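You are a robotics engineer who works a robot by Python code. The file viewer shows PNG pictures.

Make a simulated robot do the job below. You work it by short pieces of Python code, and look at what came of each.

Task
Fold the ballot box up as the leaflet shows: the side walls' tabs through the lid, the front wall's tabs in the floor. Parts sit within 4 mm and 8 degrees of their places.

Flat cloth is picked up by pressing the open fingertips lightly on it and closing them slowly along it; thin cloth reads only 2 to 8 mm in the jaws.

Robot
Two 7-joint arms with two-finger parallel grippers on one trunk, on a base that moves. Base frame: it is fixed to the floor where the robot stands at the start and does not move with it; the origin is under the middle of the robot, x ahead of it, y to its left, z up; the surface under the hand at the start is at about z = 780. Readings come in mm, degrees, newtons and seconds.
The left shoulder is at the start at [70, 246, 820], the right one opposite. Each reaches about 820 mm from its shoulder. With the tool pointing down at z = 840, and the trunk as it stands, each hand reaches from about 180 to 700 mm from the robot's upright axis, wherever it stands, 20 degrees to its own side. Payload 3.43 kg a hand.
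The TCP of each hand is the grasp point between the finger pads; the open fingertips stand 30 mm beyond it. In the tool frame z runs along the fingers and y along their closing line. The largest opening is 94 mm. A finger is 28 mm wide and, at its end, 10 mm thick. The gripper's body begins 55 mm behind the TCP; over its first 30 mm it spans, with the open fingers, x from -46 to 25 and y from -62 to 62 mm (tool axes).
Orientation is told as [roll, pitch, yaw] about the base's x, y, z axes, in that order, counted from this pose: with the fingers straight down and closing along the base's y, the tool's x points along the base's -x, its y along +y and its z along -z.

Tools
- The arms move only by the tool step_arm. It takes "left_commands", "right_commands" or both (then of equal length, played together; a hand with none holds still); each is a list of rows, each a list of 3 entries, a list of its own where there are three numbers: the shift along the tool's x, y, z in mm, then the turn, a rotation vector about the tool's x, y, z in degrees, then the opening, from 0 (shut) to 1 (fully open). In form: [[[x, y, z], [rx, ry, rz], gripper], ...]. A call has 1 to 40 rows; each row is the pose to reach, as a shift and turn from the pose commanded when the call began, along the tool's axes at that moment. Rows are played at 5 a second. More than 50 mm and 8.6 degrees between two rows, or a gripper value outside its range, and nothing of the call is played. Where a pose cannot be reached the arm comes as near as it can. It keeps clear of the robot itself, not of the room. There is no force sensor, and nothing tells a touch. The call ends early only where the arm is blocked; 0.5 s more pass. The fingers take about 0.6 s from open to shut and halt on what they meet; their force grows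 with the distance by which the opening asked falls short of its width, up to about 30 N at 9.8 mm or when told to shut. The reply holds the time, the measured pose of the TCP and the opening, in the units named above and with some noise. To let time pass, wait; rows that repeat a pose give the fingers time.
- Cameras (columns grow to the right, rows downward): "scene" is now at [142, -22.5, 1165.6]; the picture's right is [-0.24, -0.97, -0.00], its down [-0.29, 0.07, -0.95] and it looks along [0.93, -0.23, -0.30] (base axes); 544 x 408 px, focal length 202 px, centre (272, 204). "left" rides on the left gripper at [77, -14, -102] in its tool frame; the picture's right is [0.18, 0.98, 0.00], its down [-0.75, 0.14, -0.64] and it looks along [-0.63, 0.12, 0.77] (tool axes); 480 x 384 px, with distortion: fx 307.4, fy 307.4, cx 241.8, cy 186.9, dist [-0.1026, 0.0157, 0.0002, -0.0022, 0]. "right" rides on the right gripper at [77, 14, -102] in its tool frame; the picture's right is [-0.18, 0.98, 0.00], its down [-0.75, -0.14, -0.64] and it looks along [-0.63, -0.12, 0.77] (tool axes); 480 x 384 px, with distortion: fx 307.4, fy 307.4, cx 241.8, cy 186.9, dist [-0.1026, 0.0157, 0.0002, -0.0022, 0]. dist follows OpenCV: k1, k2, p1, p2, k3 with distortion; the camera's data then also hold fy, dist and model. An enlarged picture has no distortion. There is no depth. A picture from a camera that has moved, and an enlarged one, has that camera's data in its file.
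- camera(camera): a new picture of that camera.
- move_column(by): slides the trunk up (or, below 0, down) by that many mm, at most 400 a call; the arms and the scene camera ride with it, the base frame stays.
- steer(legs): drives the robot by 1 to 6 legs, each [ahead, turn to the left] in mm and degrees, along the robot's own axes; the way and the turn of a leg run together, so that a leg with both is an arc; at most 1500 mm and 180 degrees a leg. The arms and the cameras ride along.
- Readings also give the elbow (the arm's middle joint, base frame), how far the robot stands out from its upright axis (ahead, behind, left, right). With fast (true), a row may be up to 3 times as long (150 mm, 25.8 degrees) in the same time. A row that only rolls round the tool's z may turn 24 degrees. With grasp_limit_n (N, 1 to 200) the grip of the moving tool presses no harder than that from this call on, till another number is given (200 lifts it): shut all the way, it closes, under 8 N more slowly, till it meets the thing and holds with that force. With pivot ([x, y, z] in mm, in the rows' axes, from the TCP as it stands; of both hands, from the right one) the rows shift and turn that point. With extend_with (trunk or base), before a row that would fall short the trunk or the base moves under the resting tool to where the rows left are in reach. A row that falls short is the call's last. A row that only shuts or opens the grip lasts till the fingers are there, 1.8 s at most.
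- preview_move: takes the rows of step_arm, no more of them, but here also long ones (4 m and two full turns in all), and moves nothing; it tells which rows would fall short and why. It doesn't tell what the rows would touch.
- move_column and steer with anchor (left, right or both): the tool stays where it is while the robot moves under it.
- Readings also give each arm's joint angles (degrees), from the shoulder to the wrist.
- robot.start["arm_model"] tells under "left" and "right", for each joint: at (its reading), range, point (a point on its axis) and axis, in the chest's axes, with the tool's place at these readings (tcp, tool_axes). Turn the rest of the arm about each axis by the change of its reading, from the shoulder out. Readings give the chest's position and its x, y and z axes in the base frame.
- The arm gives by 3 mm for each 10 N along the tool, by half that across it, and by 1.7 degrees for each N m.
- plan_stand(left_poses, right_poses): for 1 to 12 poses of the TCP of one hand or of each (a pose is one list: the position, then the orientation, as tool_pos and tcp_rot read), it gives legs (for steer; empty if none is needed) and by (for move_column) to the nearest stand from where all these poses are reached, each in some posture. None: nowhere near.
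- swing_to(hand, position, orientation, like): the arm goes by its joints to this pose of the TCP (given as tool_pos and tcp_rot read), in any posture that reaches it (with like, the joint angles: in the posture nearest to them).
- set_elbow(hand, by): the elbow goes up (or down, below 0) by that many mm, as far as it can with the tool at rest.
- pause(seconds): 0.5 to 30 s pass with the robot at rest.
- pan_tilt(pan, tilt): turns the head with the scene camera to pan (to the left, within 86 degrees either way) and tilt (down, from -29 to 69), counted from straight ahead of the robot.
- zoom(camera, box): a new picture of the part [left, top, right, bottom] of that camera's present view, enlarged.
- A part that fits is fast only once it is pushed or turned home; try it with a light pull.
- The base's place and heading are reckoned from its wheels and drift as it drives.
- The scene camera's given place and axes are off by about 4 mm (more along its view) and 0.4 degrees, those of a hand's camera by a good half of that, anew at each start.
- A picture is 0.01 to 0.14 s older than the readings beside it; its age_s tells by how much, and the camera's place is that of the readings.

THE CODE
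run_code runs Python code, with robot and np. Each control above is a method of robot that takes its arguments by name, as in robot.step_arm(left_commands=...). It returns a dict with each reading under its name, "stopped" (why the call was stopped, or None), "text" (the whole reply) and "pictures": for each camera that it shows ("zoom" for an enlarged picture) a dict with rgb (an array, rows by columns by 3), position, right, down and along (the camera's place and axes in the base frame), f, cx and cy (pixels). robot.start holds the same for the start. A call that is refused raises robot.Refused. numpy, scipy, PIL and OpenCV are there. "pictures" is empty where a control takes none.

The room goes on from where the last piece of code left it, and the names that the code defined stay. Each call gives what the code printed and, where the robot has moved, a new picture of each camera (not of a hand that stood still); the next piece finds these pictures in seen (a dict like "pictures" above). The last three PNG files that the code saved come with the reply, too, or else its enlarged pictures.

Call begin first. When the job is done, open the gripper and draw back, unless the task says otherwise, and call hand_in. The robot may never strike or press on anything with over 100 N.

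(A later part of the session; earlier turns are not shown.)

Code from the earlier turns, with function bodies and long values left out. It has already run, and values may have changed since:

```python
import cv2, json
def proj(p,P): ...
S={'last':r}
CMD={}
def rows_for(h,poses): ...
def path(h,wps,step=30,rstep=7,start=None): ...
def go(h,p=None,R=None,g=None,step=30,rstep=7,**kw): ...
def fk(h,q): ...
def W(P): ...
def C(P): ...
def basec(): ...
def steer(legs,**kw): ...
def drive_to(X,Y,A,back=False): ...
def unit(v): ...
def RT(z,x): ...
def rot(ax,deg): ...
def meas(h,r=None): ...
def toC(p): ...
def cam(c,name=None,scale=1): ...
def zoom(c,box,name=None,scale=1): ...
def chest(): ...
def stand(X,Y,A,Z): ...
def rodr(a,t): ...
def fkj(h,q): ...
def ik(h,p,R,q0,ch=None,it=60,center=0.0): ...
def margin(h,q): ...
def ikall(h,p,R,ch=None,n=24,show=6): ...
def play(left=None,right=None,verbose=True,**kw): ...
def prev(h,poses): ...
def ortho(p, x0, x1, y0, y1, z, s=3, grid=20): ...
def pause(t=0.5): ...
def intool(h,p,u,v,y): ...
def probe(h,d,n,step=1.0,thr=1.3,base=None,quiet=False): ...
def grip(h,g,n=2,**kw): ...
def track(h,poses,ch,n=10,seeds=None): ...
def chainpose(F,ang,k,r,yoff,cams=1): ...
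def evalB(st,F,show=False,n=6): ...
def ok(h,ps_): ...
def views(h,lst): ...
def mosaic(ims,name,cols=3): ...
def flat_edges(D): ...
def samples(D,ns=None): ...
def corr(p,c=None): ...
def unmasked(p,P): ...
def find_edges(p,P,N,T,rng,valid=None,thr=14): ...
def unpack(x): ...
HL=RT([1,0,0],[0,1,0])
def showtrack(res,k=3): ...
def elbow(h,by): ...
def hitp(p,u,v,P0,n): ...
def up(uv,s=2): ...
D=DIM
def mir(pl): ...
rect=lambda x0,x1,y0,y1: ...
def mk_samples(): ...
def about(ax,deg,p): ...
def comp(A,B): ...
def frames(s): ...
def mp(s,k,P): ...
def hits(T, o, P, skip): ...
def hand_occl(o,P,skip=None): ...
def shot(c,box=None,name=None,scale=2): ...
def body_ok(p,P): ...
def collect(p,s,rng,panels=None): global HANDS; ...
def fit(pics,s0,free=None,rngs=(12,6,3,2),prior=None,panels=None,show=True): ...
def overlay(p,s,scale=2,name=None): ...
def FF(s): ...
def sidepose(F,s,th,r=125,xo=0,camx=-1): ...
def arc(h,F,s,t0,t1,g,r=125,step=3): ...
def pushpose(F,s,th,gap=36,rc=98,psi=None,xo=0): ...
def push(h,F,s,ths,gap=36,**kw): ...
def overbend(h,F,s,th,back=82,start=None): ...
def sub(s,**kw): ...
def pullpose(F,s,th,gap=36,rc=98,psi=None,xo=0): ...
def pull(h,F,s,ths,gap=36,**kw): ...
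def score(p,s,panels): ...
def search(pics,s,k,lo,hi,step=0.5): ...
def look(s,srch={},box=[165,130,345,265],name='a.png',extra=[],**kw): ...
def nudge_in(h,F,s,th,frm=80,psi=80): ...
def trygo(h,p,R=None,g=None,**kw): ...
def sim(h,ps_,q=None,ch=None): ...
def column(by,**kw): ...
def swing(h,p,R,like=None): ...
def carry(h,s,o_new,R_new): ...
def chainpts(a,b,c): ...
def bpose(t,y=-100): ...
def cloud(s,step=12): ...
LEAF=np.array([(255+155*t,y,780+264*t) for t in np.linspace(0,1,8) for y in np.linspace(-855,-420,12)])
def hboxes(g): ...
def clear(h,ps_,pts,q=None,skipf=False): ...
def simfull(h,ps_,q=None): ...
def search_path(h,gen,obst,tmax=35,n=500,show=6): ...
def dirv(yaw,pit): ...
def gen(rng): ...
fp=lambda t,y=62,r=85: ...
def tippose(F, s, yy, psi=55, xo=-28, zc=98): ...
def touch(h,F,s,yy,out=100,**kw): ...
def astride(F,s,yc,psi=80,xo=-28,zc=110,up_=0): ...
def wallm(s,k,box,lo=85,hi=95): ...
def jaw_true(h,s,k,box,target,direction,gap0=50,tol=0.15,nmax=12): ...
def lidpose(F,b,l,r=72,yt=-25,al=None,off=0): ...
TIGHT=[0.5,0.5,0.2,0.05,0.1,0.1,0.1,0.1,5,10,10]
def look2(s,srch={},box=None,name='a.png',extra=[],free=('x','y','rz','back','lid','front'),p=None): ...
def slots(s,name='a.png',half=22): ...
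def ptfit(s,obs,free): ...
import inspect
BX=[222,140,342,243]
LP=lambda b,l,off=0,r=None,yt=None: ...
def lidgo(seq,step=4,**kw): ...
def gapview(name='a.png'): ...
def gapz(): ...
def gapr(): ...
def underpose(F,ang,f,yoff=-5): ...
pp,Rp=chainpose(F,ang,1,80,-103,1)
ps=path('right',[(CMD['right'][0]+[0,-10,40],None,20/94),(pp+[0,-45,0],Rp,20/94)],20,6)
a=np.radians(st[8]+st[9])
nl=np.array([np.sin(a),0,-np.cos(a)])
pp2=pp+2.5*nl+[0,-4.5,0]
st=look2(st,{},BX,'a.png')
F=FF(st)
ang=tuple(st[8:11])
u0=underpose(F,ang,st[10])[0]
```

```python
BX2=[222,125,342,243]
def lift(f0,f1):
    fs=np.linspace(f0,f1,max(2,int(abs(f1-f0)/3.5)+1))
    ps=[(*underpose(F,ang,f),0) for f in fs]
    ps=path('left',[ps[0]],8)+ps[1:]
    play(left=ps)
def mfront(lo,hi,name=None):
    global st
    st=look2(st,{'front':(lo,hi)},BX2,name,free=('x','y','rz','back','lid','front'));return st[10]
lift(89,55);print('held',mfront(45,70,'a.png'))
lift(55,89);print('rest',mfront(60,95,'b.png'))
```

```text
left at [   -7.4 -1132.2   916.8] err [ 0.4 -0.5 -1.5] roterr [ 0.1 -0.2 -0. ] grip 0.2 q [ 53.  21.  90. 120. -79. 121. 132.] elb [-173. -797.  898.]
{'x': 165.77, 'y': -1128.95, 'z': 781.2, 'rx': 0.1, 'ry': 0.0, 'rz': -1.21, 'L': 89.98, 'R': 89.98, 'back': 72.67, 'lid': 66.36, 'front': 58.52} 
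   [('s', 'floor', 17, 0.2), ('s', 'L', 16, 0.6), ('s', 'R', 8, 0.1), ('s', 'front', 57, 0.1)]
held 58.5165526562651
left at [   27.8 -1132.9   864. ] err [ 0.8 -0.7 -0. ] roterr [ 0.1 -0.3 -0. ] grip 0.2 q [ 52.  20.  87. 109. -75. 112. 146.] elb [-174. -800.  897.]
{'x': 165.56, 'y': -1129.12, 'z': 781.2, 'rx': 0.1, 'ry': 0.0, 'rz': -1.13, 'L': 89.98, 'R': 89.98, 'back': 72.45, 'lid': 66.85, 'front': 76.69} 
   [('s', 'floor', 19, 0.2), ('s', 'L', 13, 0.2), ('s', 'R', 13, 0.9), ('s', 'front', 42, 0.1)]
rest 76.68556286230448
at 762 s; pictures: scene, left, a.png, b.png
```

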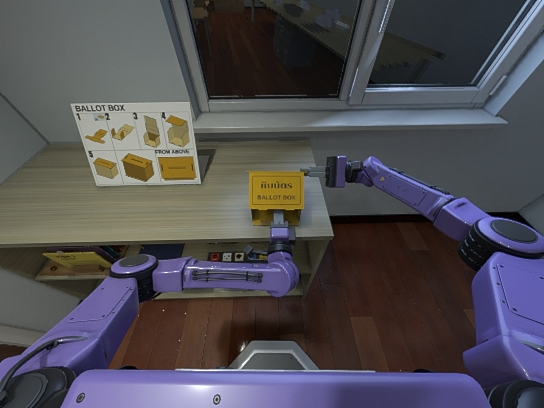

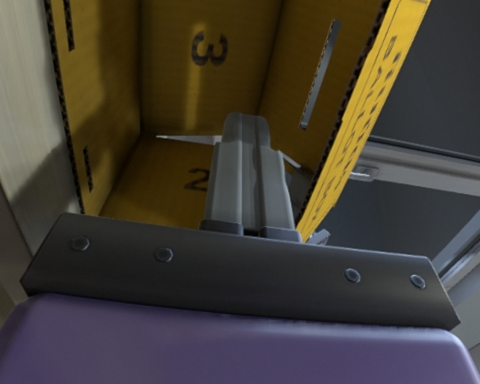

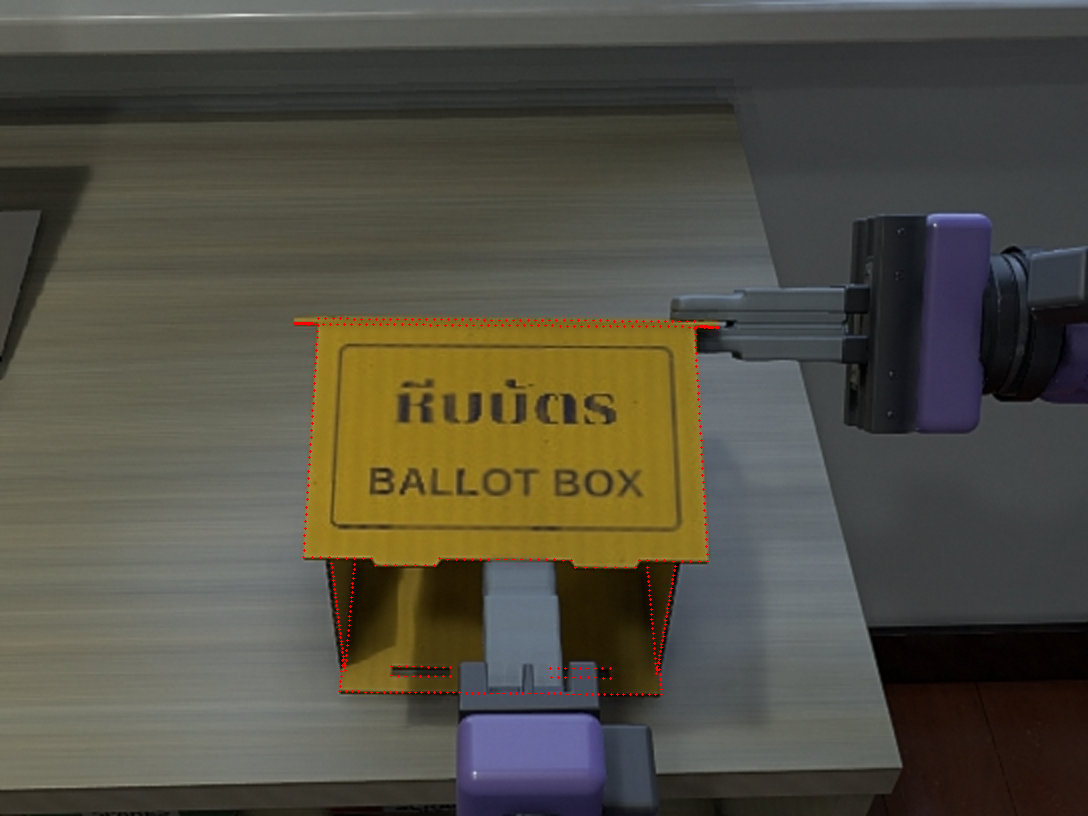

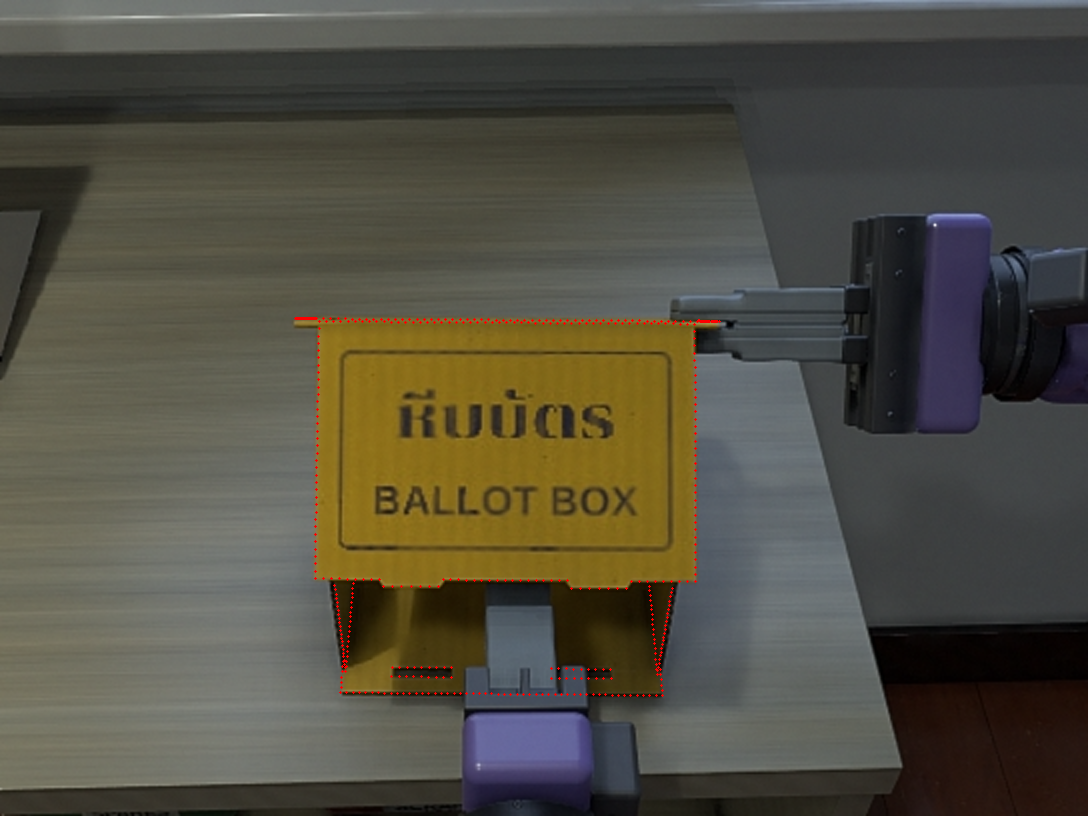

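```python
lift(89,39);print('held',mfront(32,55,'a.png'))
lift(39,82);print('rest',mfront(50,85,'b.png'))
```

```text
left at [   -8.7 -1132.2   947.6] err [-0.1 -0.5 -1.3] roterr [ 0.1 -0.2 -0. ] grip 0.2 q [ 54.  20.  93. 122. -78. 123. 128.] elb [-168. -801.  909.]
{'x': 165.0, 'y': -1128.87, 'z': 781.2, 'rx': 0.1, 'ry': 0.0, 'rz': -1.13, 'L': 89.98, 'R': 89.98, 'back': 72.22, 'lid': 66.88, 'front': 42.47} 
   [('s', 'floor', 16, 0.2), ('s', 'L', 20, 0.3), ('s', 'R', 5, 0.1), ('s', 'front', 57, 0.1)]
held 42.466103963815506
left at [   18.7 -1133.3   872.5] err [ 1.4 -1.3 -0.9] roterr [ 0.1 -0.3 -0. ] grip 0.2 q [ 52.  20.  88. 111. -77. 114. 144.] elb [-179. -797.  898.]
{'x': 164.83, 'y': -1129.08, 'z': 781.2, 'rx': 0.1, 'ry': 0.0, 'rz': -1.03, 'L': 89.98, 'R': 89.98, 'back': 72.22, 'lid': 66.98, 'front': 61.5} 
   [('s', 'floor', 17, 0.3), ('s', 'L', 15, 0.3), ('s', 'R', 13, 0.8), ('s', 'front', 63, 0.1)]
rest 61.500105392619524
at 769 s; pictures: scene, left, a.png, b.png
```

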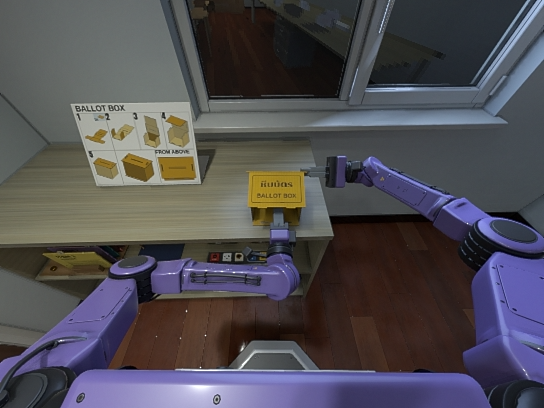

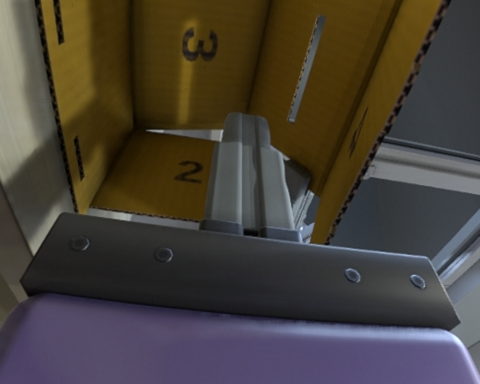

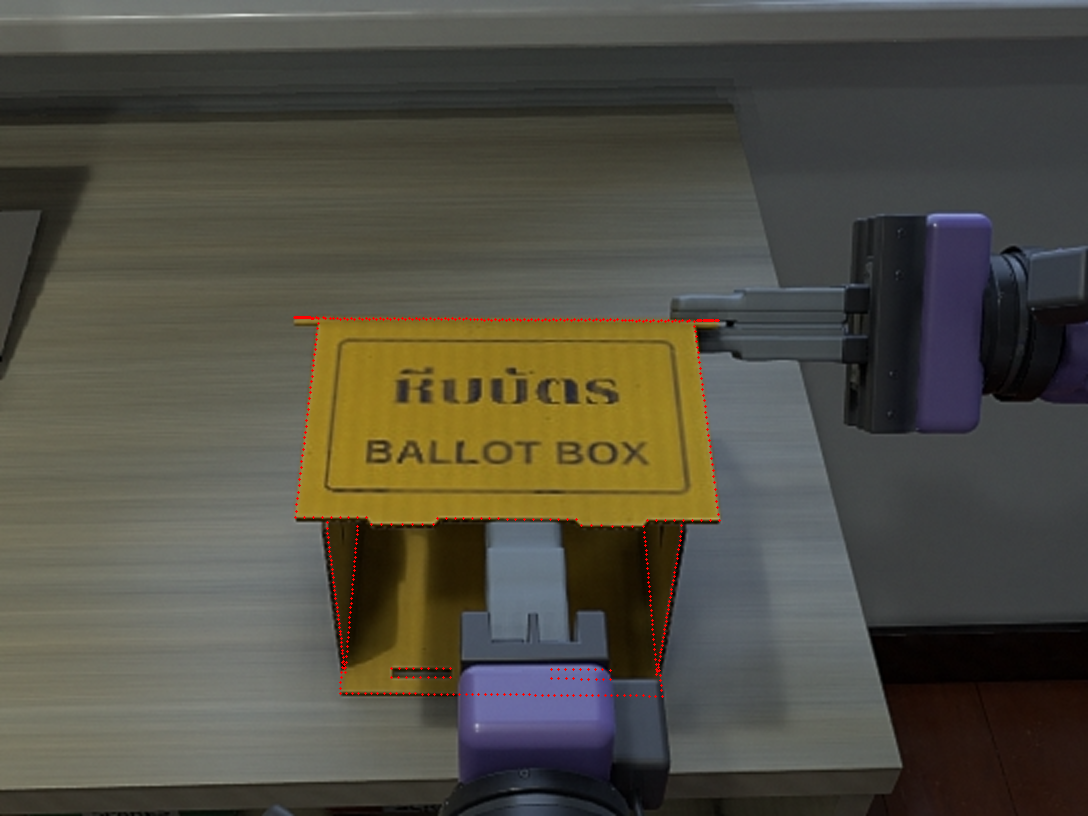

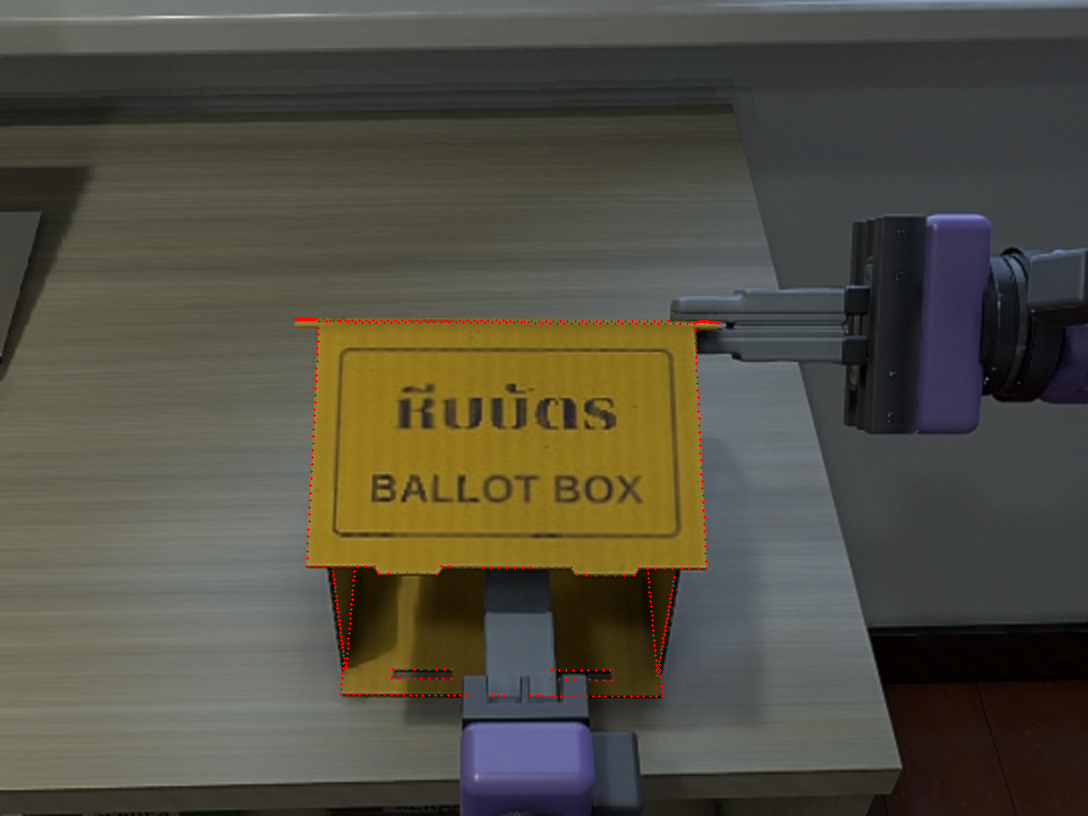

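```python
trygo('left',[-45,-1140,850],HL,0,step=12)
play(right=[(pp2,Rp,g/94) for g in (8,14,14)],verbose=False)
pp3=pp2+[0,-9,0]
go('right',pp3,Rp,14/94,step=3)
st=look2(st,{},BX2,None);print(st)
def tipview(name='a.png'):
    p0=shot('scene');tp,Rt=meas('right');c=proj(p0,(tp+30*Rt[:,2])[None])[0]
    p=shot('scene',[c[0]-14,c[1]-10.5,c[0]+14,c[1]+10.5]);w=S['last']['right_grip_width']/2
    im=cv2.resize(p['rgb'],None,fx=2,fy=2,interpolation=cv2.INTER_CUBIC)
    P=np.array([tp+Rt@[x,y,30] for x in (-14,14) for y in (-w,w,w+8,-w-8)])
    for q in proj(p,P): cv2.circle(im,(int(q[0]*2),int(q[1]*2)),2,(255,0,0),-1)
    for q in proj(p,mp(st,'lid',[[D['x1']+r,-90.9,0] for r in (0,30,66,80,94,109)])): cv2.circle(im,(int(q[0]*2),int(q[1]*2)),2,(0,255,0),-1)
    p1=shot('right',[190,80,300,168])
    mosaic([im,cv2.resize(p1['rgb'],None,fx=2,fy=2,interpolation=cv2.INTER_CUBIC)],name,2)
    o,Rf=FF(st);print('tip in floor frame',(Rf.T@(tp+30*Rt[:,2]-o)).round(1))
tipview()
```

```text
left at [  -44.  -1141.2   850.4] err [ 1.  -1.2  0.4] roterr [ 0.1 -0.3 -0. ] grip 0.2 q [ 46.  18.  83. 114. -90. 124. 137.] elb [-198. -806.  870.]
right at [  137.7 -1244.    942.5] err [-1.6  1.2  1.5] roterr [-0.2  0.2  0. ] grip 13.7 q [ 80.  41.  84.  63.  28. -80.  47.] elb [ -173. -1529.  1032.]
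{'x': 164.66, 'y': -1129.04, 'z': 781.2, 'rx': 0.1, 'ry': 0.0, 'rz': -0.97, 'L': 89.98, 'R': 89.98, 'back': 70.86, 'lid': 67.84, 'front': 60.93} 
   [('s', 'floor', 43, 0.2), ('s', 'L', 16, 0.2), ('s', 'R', 16, 0.7), ('s', 'front', 63, 0.1)]
[  164.7 -1129.    781.2     0.1     0.     -1.     90.     90.     70.9    67.8    60.9]
tip in floor frame [-25.1 -85.1 161.4]
at 772 s; pictures: scene, right, left, z.png
```

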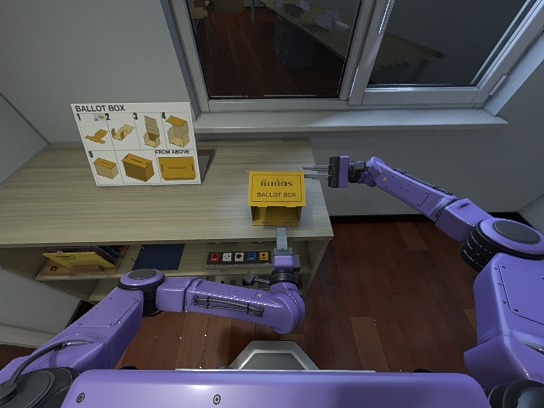

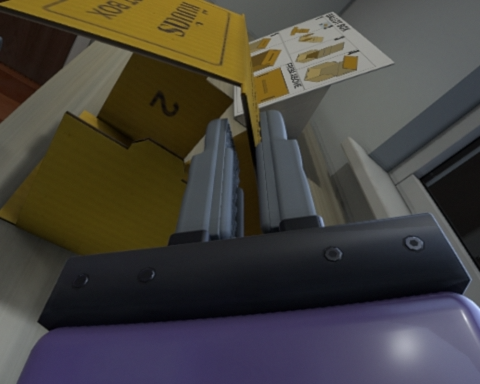

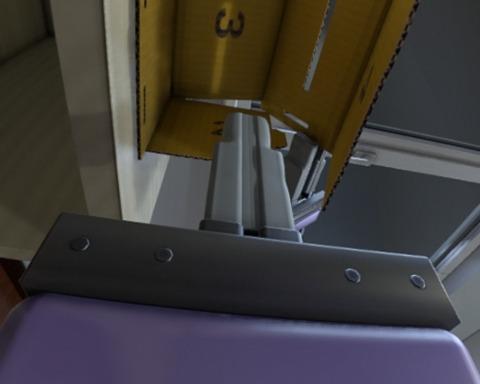

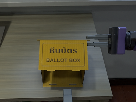

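```python
def tipview():
    p0=shot('scene');tp,Rt=meas('right');c=proj(p0,(tp+30*Rt[:,2])[None])[0]
    p=shot('scene',[c[0]-14,c[1]-10.5,c[0]+14,c[1]+10.5]);w=S['last']['right_grip_width']/2
    im=cv2.resize(p['rgb'],None,fx=2,fy=2,interpolation=cv2.INTER_CUBIC)
    P=np.array([tp+Rt@[x,y,30] for x in (-14,14) for y in (-w,w,w+8,-w-8)])
    for q in proj(p,P): cv2.circle(im,(int(q[0]*2),int(q[1]*2)),2,(255,0,0),-1)
    for q in proj(p,mp(st,'lid',[[D['x1']+r,-90.9,0] for r in (0,30,66,80,94,109)])): cv2.circle(im,(int(q[0]*2),int(q[1]*2)),2,(0,255,0),-1)
    mosaic([im],'a.png',1)
    p1=shot('right',[190,80,300,168],'b.png',2)
    o,Rf=FF(st);print('tip in floor frame',(Rf.T@(tp+30*Rt[:,2]-o)).round(1))
tipview()
```

```text
tip in floor frame [-25.1 -85.1 161.4]
at 772 s; pictures: a.png, b.png
```

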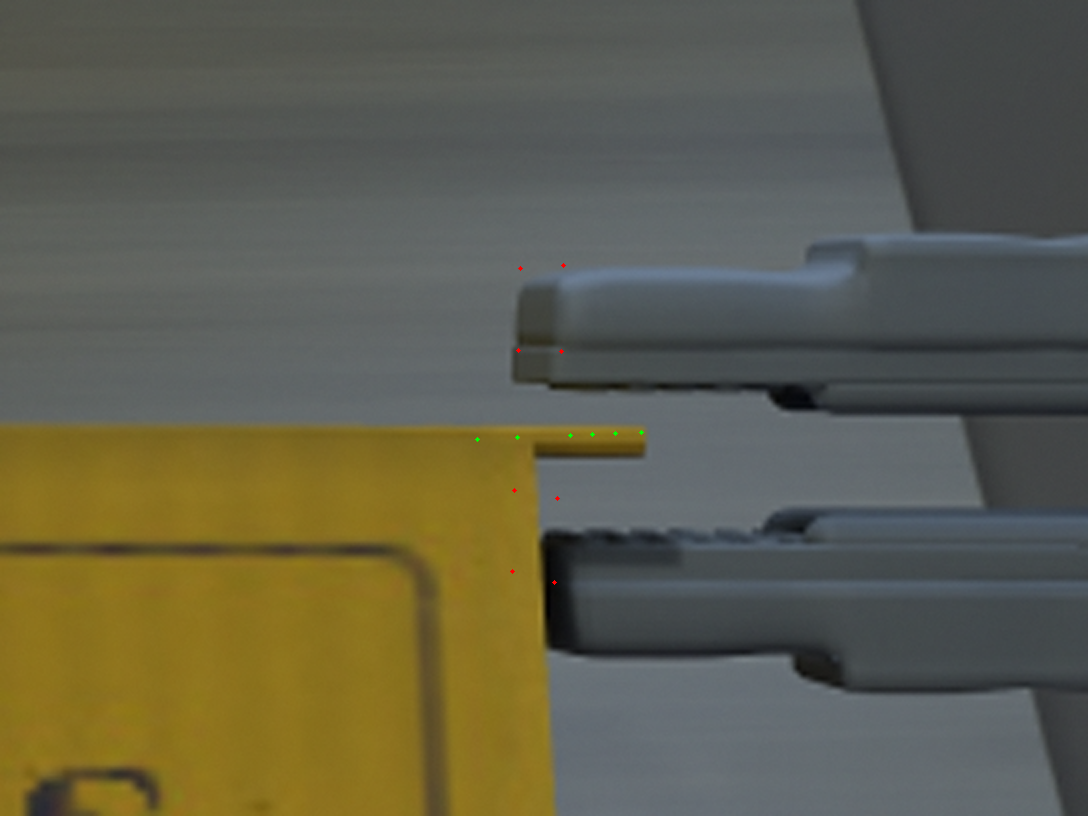

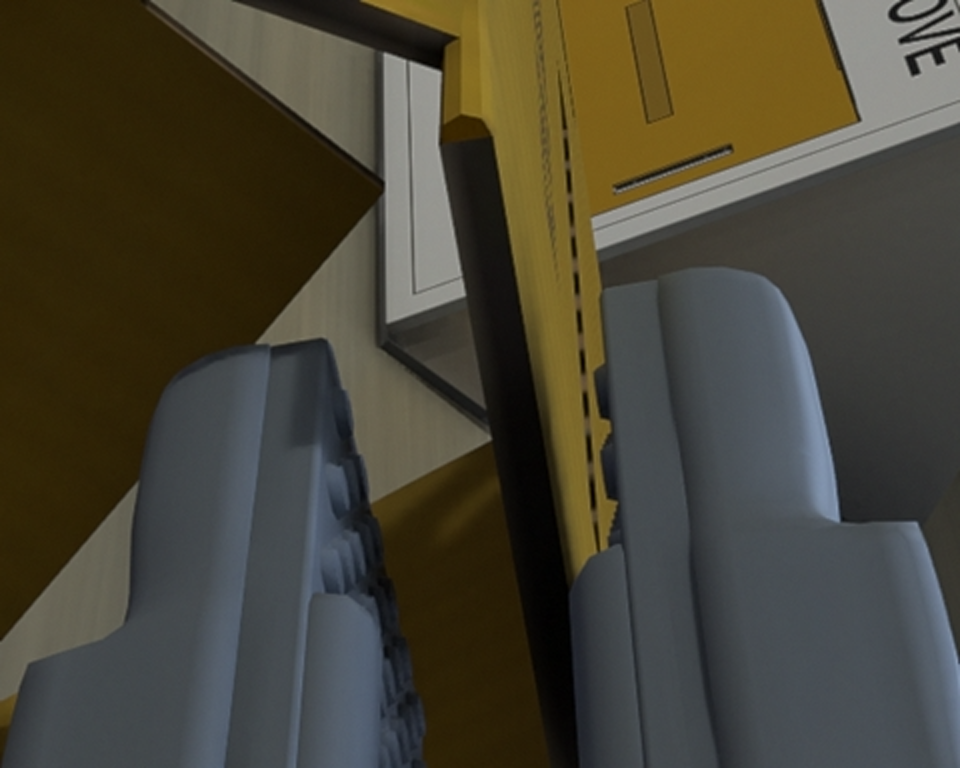

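```python
pp3=pp3+[0,1.0,0]
play(right=[(pp3,Rp,g/94) for g in (14,14,9,5,0,0,0)])
st=look2(st,{},BX2,None);print(st)
tipview()
F=FF(st);b0,l0=st[8],st[9]
Rl0,tl0=frames(st)['lid'];pc0,Rc0=CMD['right']
def held(b,l,dz=0.7,dx=0,s=None):
    Rl,tl=frames(sub(st0 if s is None else s,back=b,lid=l))['lid'];dR=Rl@Rl0.T
    return tl+dR@(pc0-tl0)+[dx,0,dz],dR@Rc0,0
st0=st.copy()
seq=[(76,70),(81,73),(86,76),(89,79),(90,82),(90,86),(90,90)]
psq=path('right',[held(*a) for a in seq],10,4)
for a in seq: print(a,held(*a)[0].round(1))
prev('right',psq);print(clear('right',psq,LEAF if isinstance(LEAF,np.ndarray) else cloud(st)))
```

```text
right at [  137.7 -1243.4   943. ] err [-1.6  0.7  2. ] roterr [-0.2  0.2 -0.1] grip 2.0 q [ 80.  41.  84.  64.  28. -80.  47.] elb [ -173. -1529.  1032.]
{'x': 164.32, 'y': -1129.05, 'z': 781.2, 'rx': 0.1, 'ry': 0.0, 'rz': -0.94, 'L': 89.98, 'R': 89.98, 'back': 70.78, 'lid': 68.9, 'front': 61.36} 
   [('s', 'floor', 43, 0.2), ('s', 'L', 15, 0.2), ('s', 'R', 15, 0.8), ('s', 'front', 63, 0.1)]
[  164.3 -1129.1   781.2     0.1     0.     -0.9    90.     90.     70.8    68.9    61.4]
tip in floor frame [-24.7 -84.5 161.9]
(76, 70) [  123.9 -1243.9   937.7]
(81, 73) [  108.4 -1243.7   930. ]
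(86, 76) [   94.1 -1243.4   920.8]
(89, 79) [   85.8 -1243.3   913. ]
(90, 82) [   82.7 -1243.2   907.4]
(90, 86) [   81.9 -1243.2   901.9]
(90, 90) [   81.5 -1243.2   896.2]
every row is in reach
('obj', (398, 0, 1), 'counter', (54, 13, 2))
at 775 s; pictures: scene, right, z.png, a.png, b.png
```

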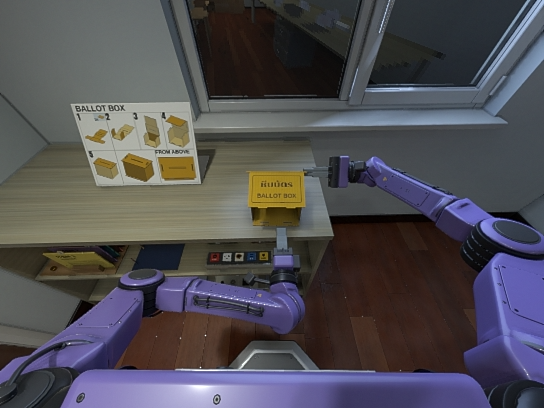

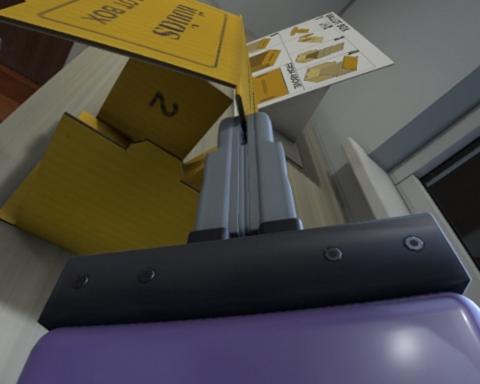

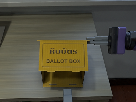

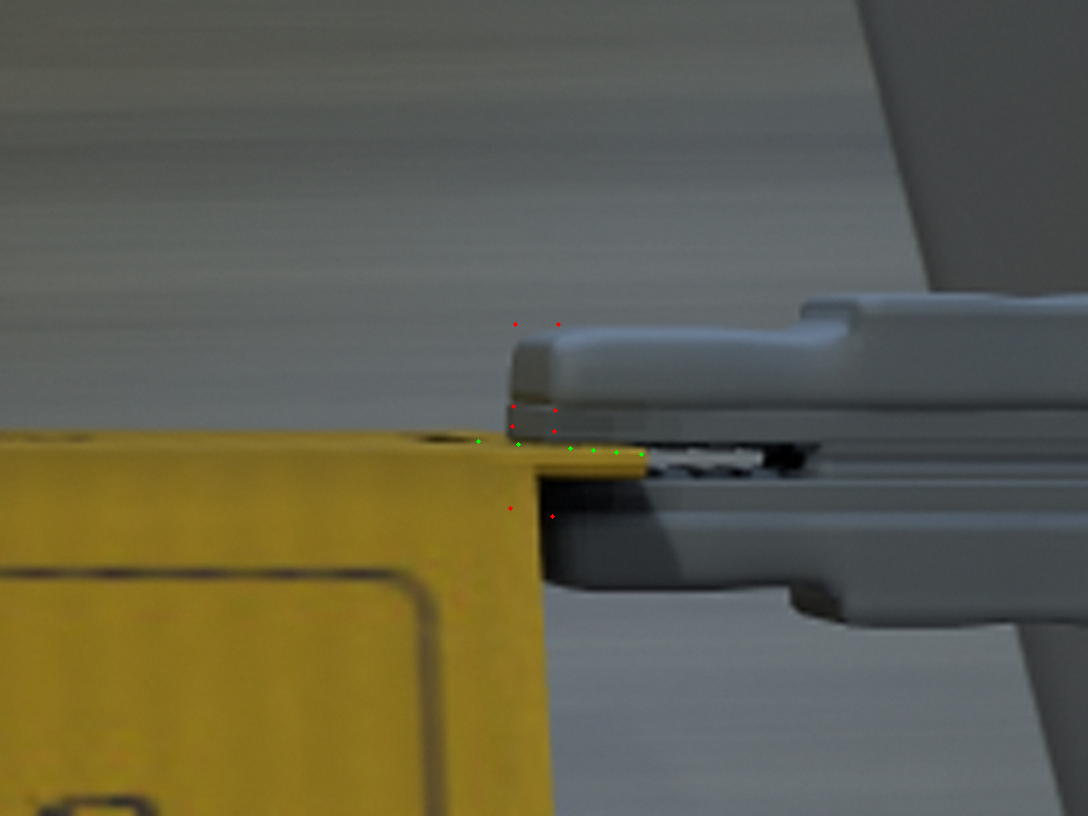

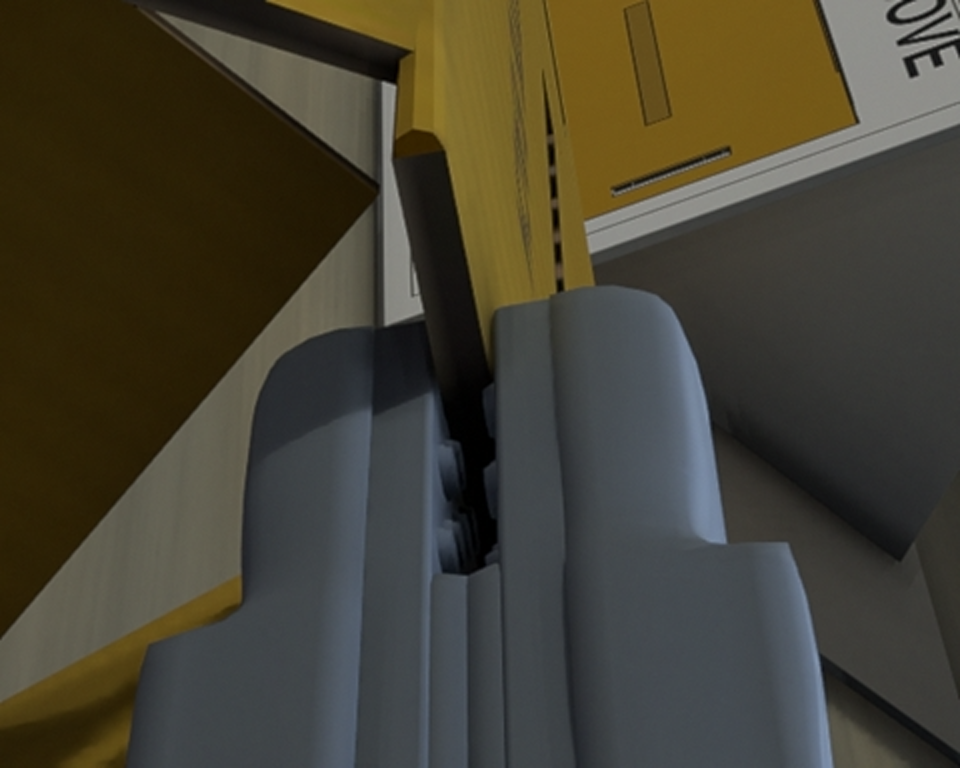

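```python
trygo('left',[-70,-1140,826],HL,0,step=12)
play(right=path('right',[held(76,70),held(81,73),held(86,76)],4,3))
st=look2(sub(st,back=86,lid=76),{},BX2,'a.png');print(st)
slots(st,'b.png',16)
```

```text
left at [  -70.8 -1140.4   826. ] err [-0.8 -0.4  0. ] roterr [ 0.1 -0.3 -0. ] grip 0.2 q [ 42.  18.  80. 113. -96. 126. 137.] elb [-212. -809.  856.]
right at [   93.5 -1242.2   921.4] err [-0.6  1.2  0.6] roterr [ 0.   0.4 -0.1] grip 2.0 q [ 76.  49.  86.  77.  23. -72.  19.] elb [ -204. -1558.  1018.]
{'x': 164.36, 'y': -1128.77, 'z': 781.2, 'rx': 0.1, 'ry': 0.0, 'rz': -0.94, 'L': 89.98, 'R': 89.98, 'back': 85.05, 'lid': 76.15, 'front': 60.39} 
   [('s', 'lid', 46, 0.2), ('s', 'front', 63, 0.1)]
[  164.4 -1128.8   781.2     0.1     0.     -0.9    90.     90.     85.1    76.2    60.4]
at 779 s; pictures: scene, right, left, a.png, b.png
```

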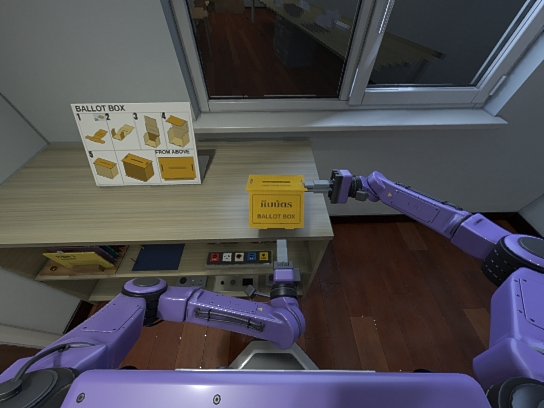

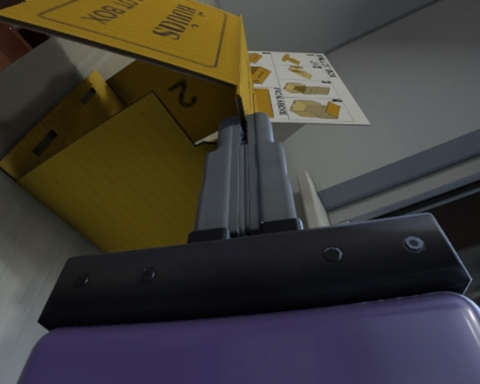

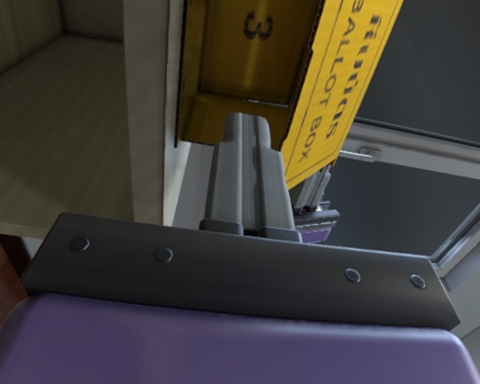

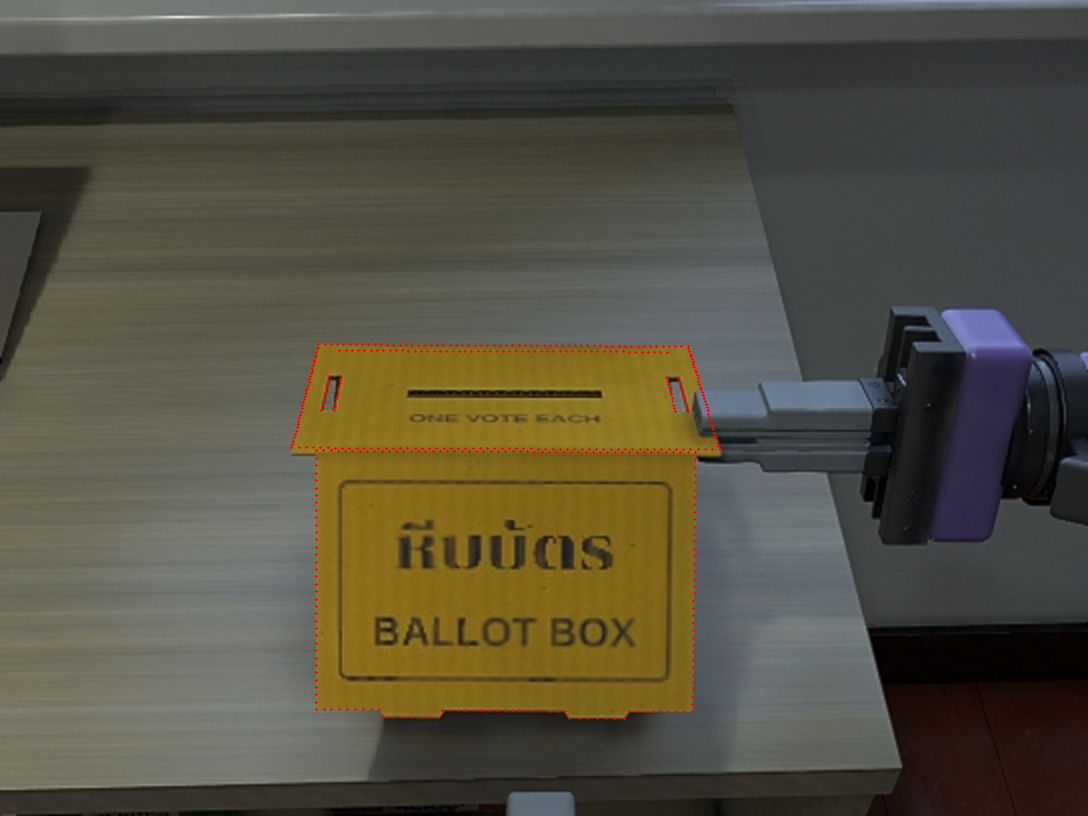

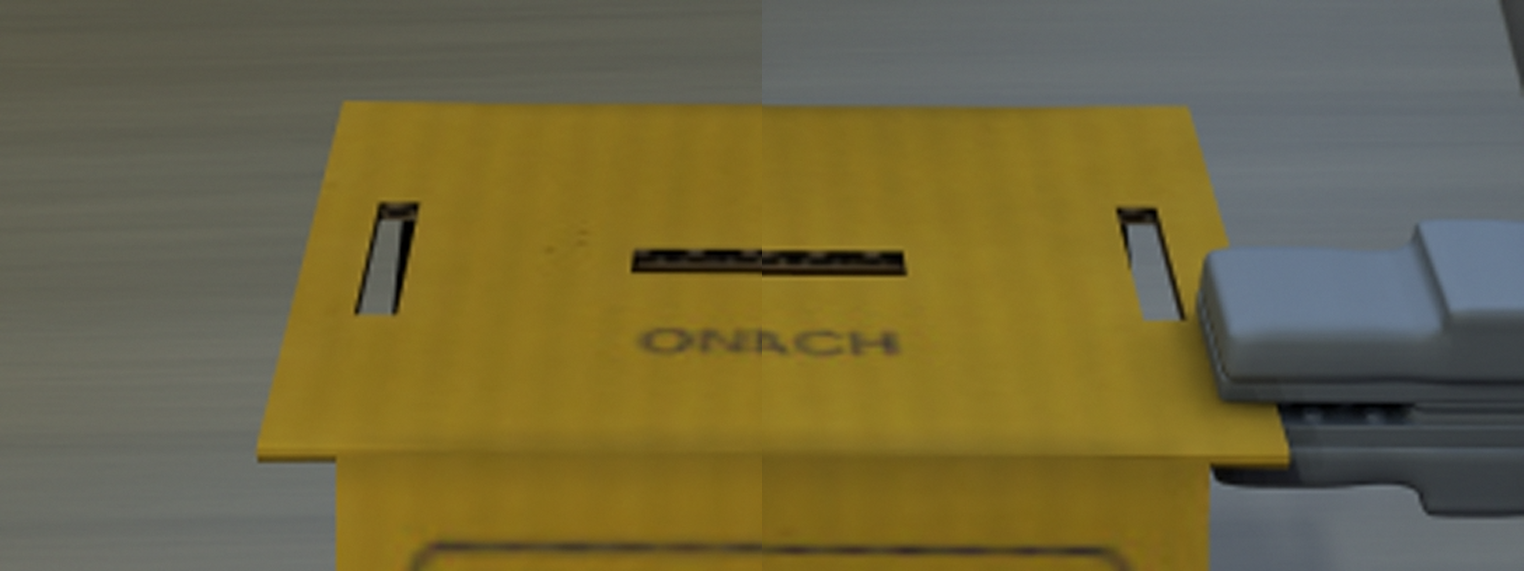

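```python
def look3(s,name='a.png',srch={}):
    ps_=shot('scene',BX2);pl=shot('left');pr=shot('right');pics=[ps_,pl,pr]
    for k,(lo,hi) in srch.items(): s=search(pics,s,k,lo,hi)
    s=fit(pics,s,free=['x','y','rz','back','lid','front'],rngs=(8,5,3,2))
    overlay(pl,s,name='l.png');overlay(pr,s,name='r.png');return s
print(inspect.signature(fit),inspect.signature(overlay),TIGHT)
s3=look3(st);print(s3)
```

```text
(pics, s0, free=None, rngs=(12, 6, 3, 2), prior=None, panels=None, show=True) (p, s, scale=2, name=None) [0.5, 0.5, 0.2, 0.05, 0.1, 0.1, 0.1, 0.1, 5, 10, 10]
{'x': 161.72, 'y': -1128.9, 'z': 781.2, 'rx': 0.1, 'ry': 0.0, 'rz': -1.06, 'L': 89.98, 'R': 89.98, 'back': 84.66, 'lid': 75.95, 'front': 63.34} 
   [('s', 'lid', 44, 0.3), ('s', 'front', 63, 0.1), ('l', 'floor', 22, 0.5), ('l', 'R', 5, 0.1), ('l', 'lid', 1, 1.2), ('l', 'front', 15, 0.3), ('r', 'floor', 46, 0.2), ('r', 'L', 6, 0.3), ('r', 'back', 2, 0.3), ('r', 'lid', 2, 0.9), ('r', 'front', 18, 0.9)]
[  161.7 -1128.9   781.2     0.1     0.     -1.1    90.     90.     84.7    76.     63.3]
at 779 s; pictures: l.png, r.png
```

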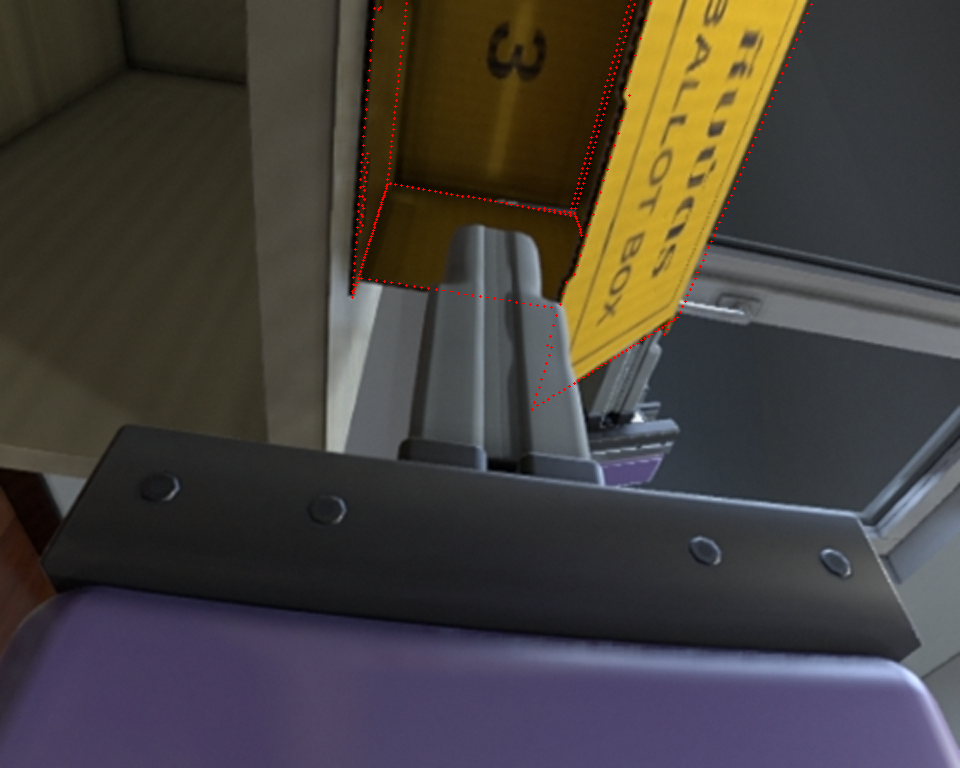

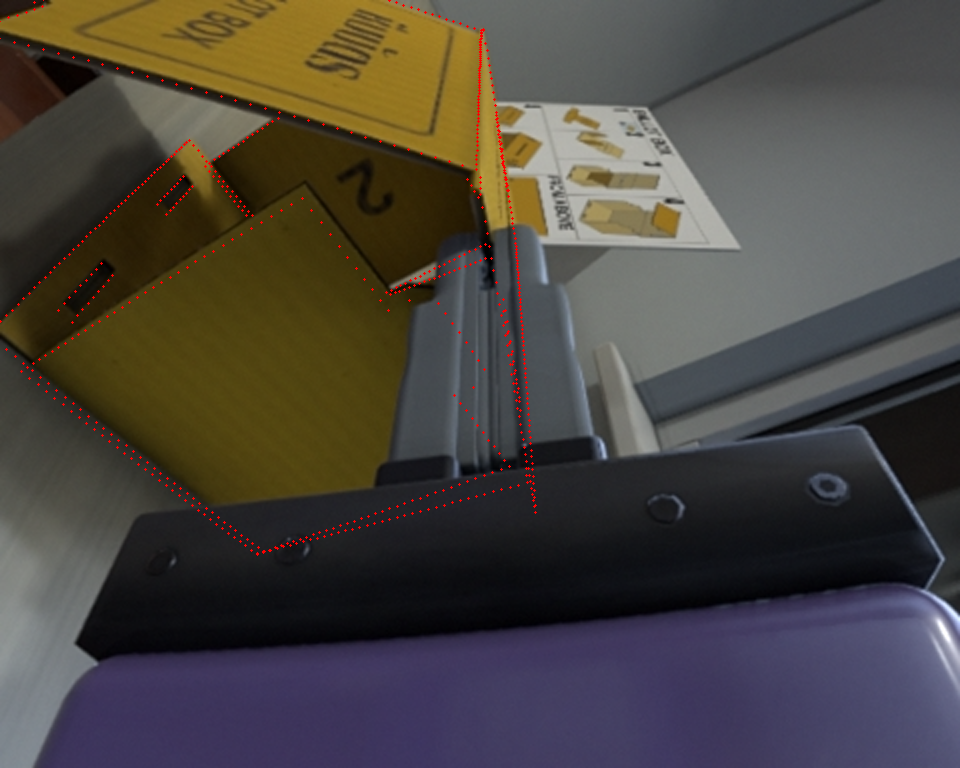

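```python
ps_=shot('scene',BX2);pl=shot('left');pr=shot('right');pics=[ps_,pl,pr]
s4=fit([pl,pr],s3,free=['x','y','z','rx','ry','rz','L','R','back','lid','front'],rngs=(10,6,3,2));print(s4)
overlay(pr,s4,name='r.png')
p=shot('right',[130,70,290,198],'b.png',2)
p=shot('left',[215,60,335,156],'c.png',2)
```

```text
{'x': 161.68, 'y': -1127.52, 'z': 783.89, 'rx': -0.13, 'ry': -1.15, 'rz': -1.14, 'L': 103.22, 'R': 90.72, 'back': 82.86, 'lid': 79.11, 'front': 59.8} 
   [('l', 'floor', 22, 0.1), ('l', 'R', 4, 1.6), ('l', 'back', 2, 0.7), ('l', 'front', 17, 0.2), ('r', 'floor', 48, 0.3), ('r', 'L', 7, 0.2), ('r', 'R', 5, 0.0), ('r', 'lid', 2, 0.1), ('r', 'front', 24, 0.1)]
[  161.7 -1127.5   783.9    -0.1    -1.1    -1.1   103.2    90.7    82.9    79.1    59.8]
at 779 s; pictures: r.png, b.png, c.png
```

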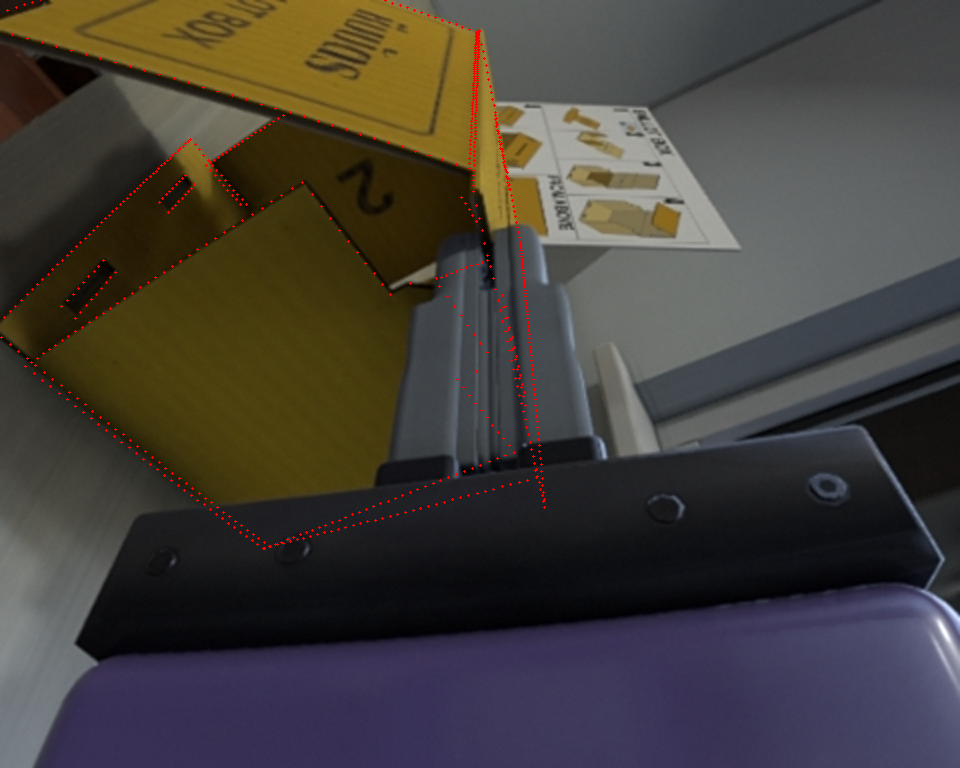

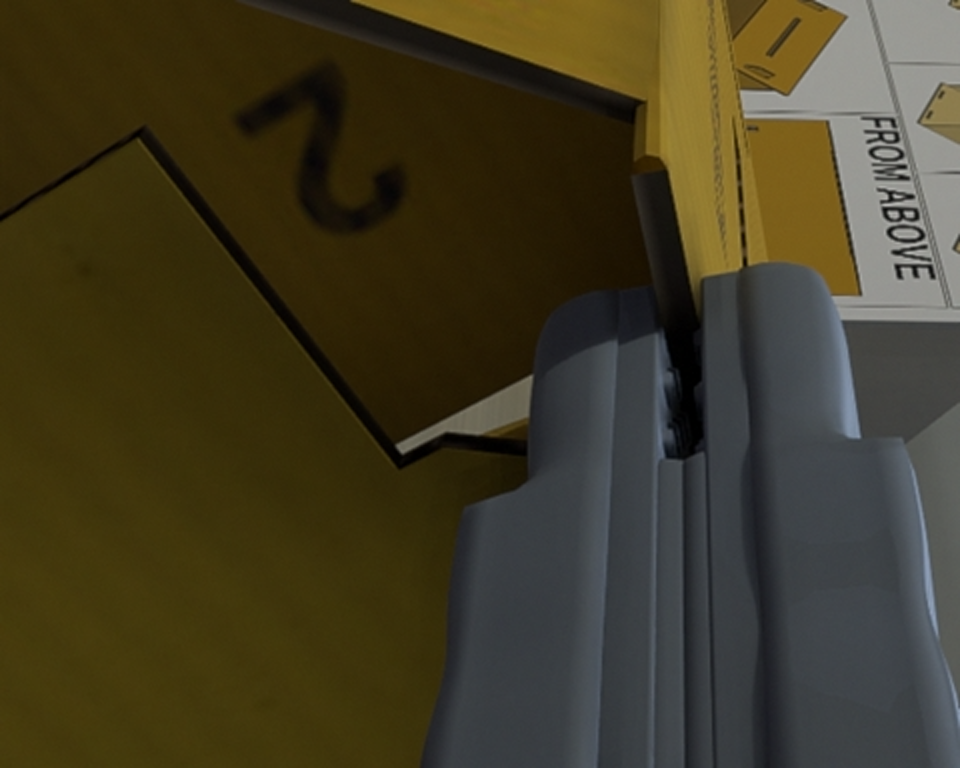

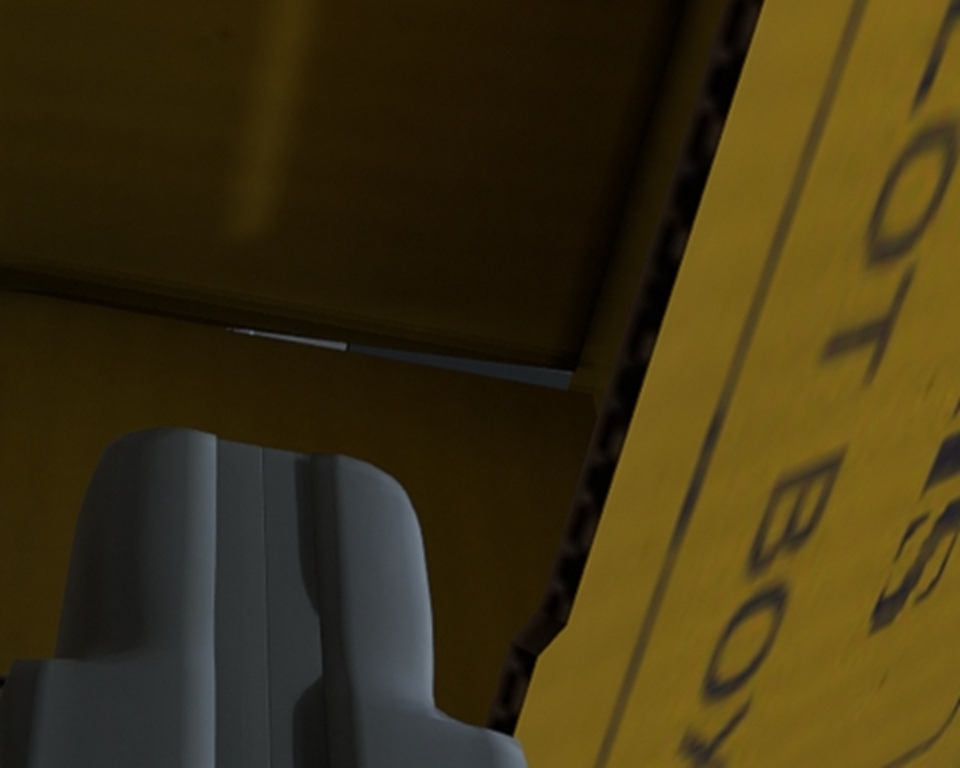

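```python
play(right=path('right',[held(86,76,dz=-2.5)],1.5,3))
play(right=path('right',[held(88,76,dz=-2.5,dx=-1.5),held(90,76,dz=-2.5,dx=-2.7)],2.5,3))
def look4(s,rngs=(8,5,3,2)):
    pl=shot('left');pr=shot('right')
    s=fit([pl,pr],s,free=['x','y','z','ry','rz','R','back','lid','front'],rngs=rngs);overlay(pr,s,name='r.png');return s
s4=look4(sub(s4,L=90,z=781.5,ry=0,back=89,lid=77));print(s4)
slots(s4,'b.png',16)
```

```text
right at [   91.7 -1242.2   917.7] err [-2.4  1.2  0.1] roterr [ 0.   0.2 -0.1] grip 2.0 q [ 76.  49.  86.  78.  23. -72.  19.] elb [ -206. -1560.  1016.]
right at [   81.1 -1241.9   913.4] err [-0.8  1.4  0.9] roterr [-0.1 -0.1 -0. ] grip 2.0 q [ 74.  51.  87.  80.  22. -71.  13.] elb [ -211. -1570.  1013.]
{'x': 160.23, 'y': -1126.93, 'z': 779.27, 'rx': -0.13, 'ry': 1.01, 'rz': -0.98, 'L': 90.0, 'R': 93.13, 'back': 90.47, 'lid': 76.94, 'front': 60.95} 
   [('l', 'floor', 22, 0.1), ('l', 'lid', 1, 0.6), ('l', 'front', 12, 0.1), ('r', 'floor', 47, 0.3), ('r', 'L', 2, 0.3), ('r', 'R', 22, 0.1), ('r', 'front', 23, 0.1)]
[  160.2 -1126.9   779.3    -0.1     1.     -1.     90.     93.1    90.5    76.9    60.9]
at 782 s; pictures: scene, right, r.png, b.png
```

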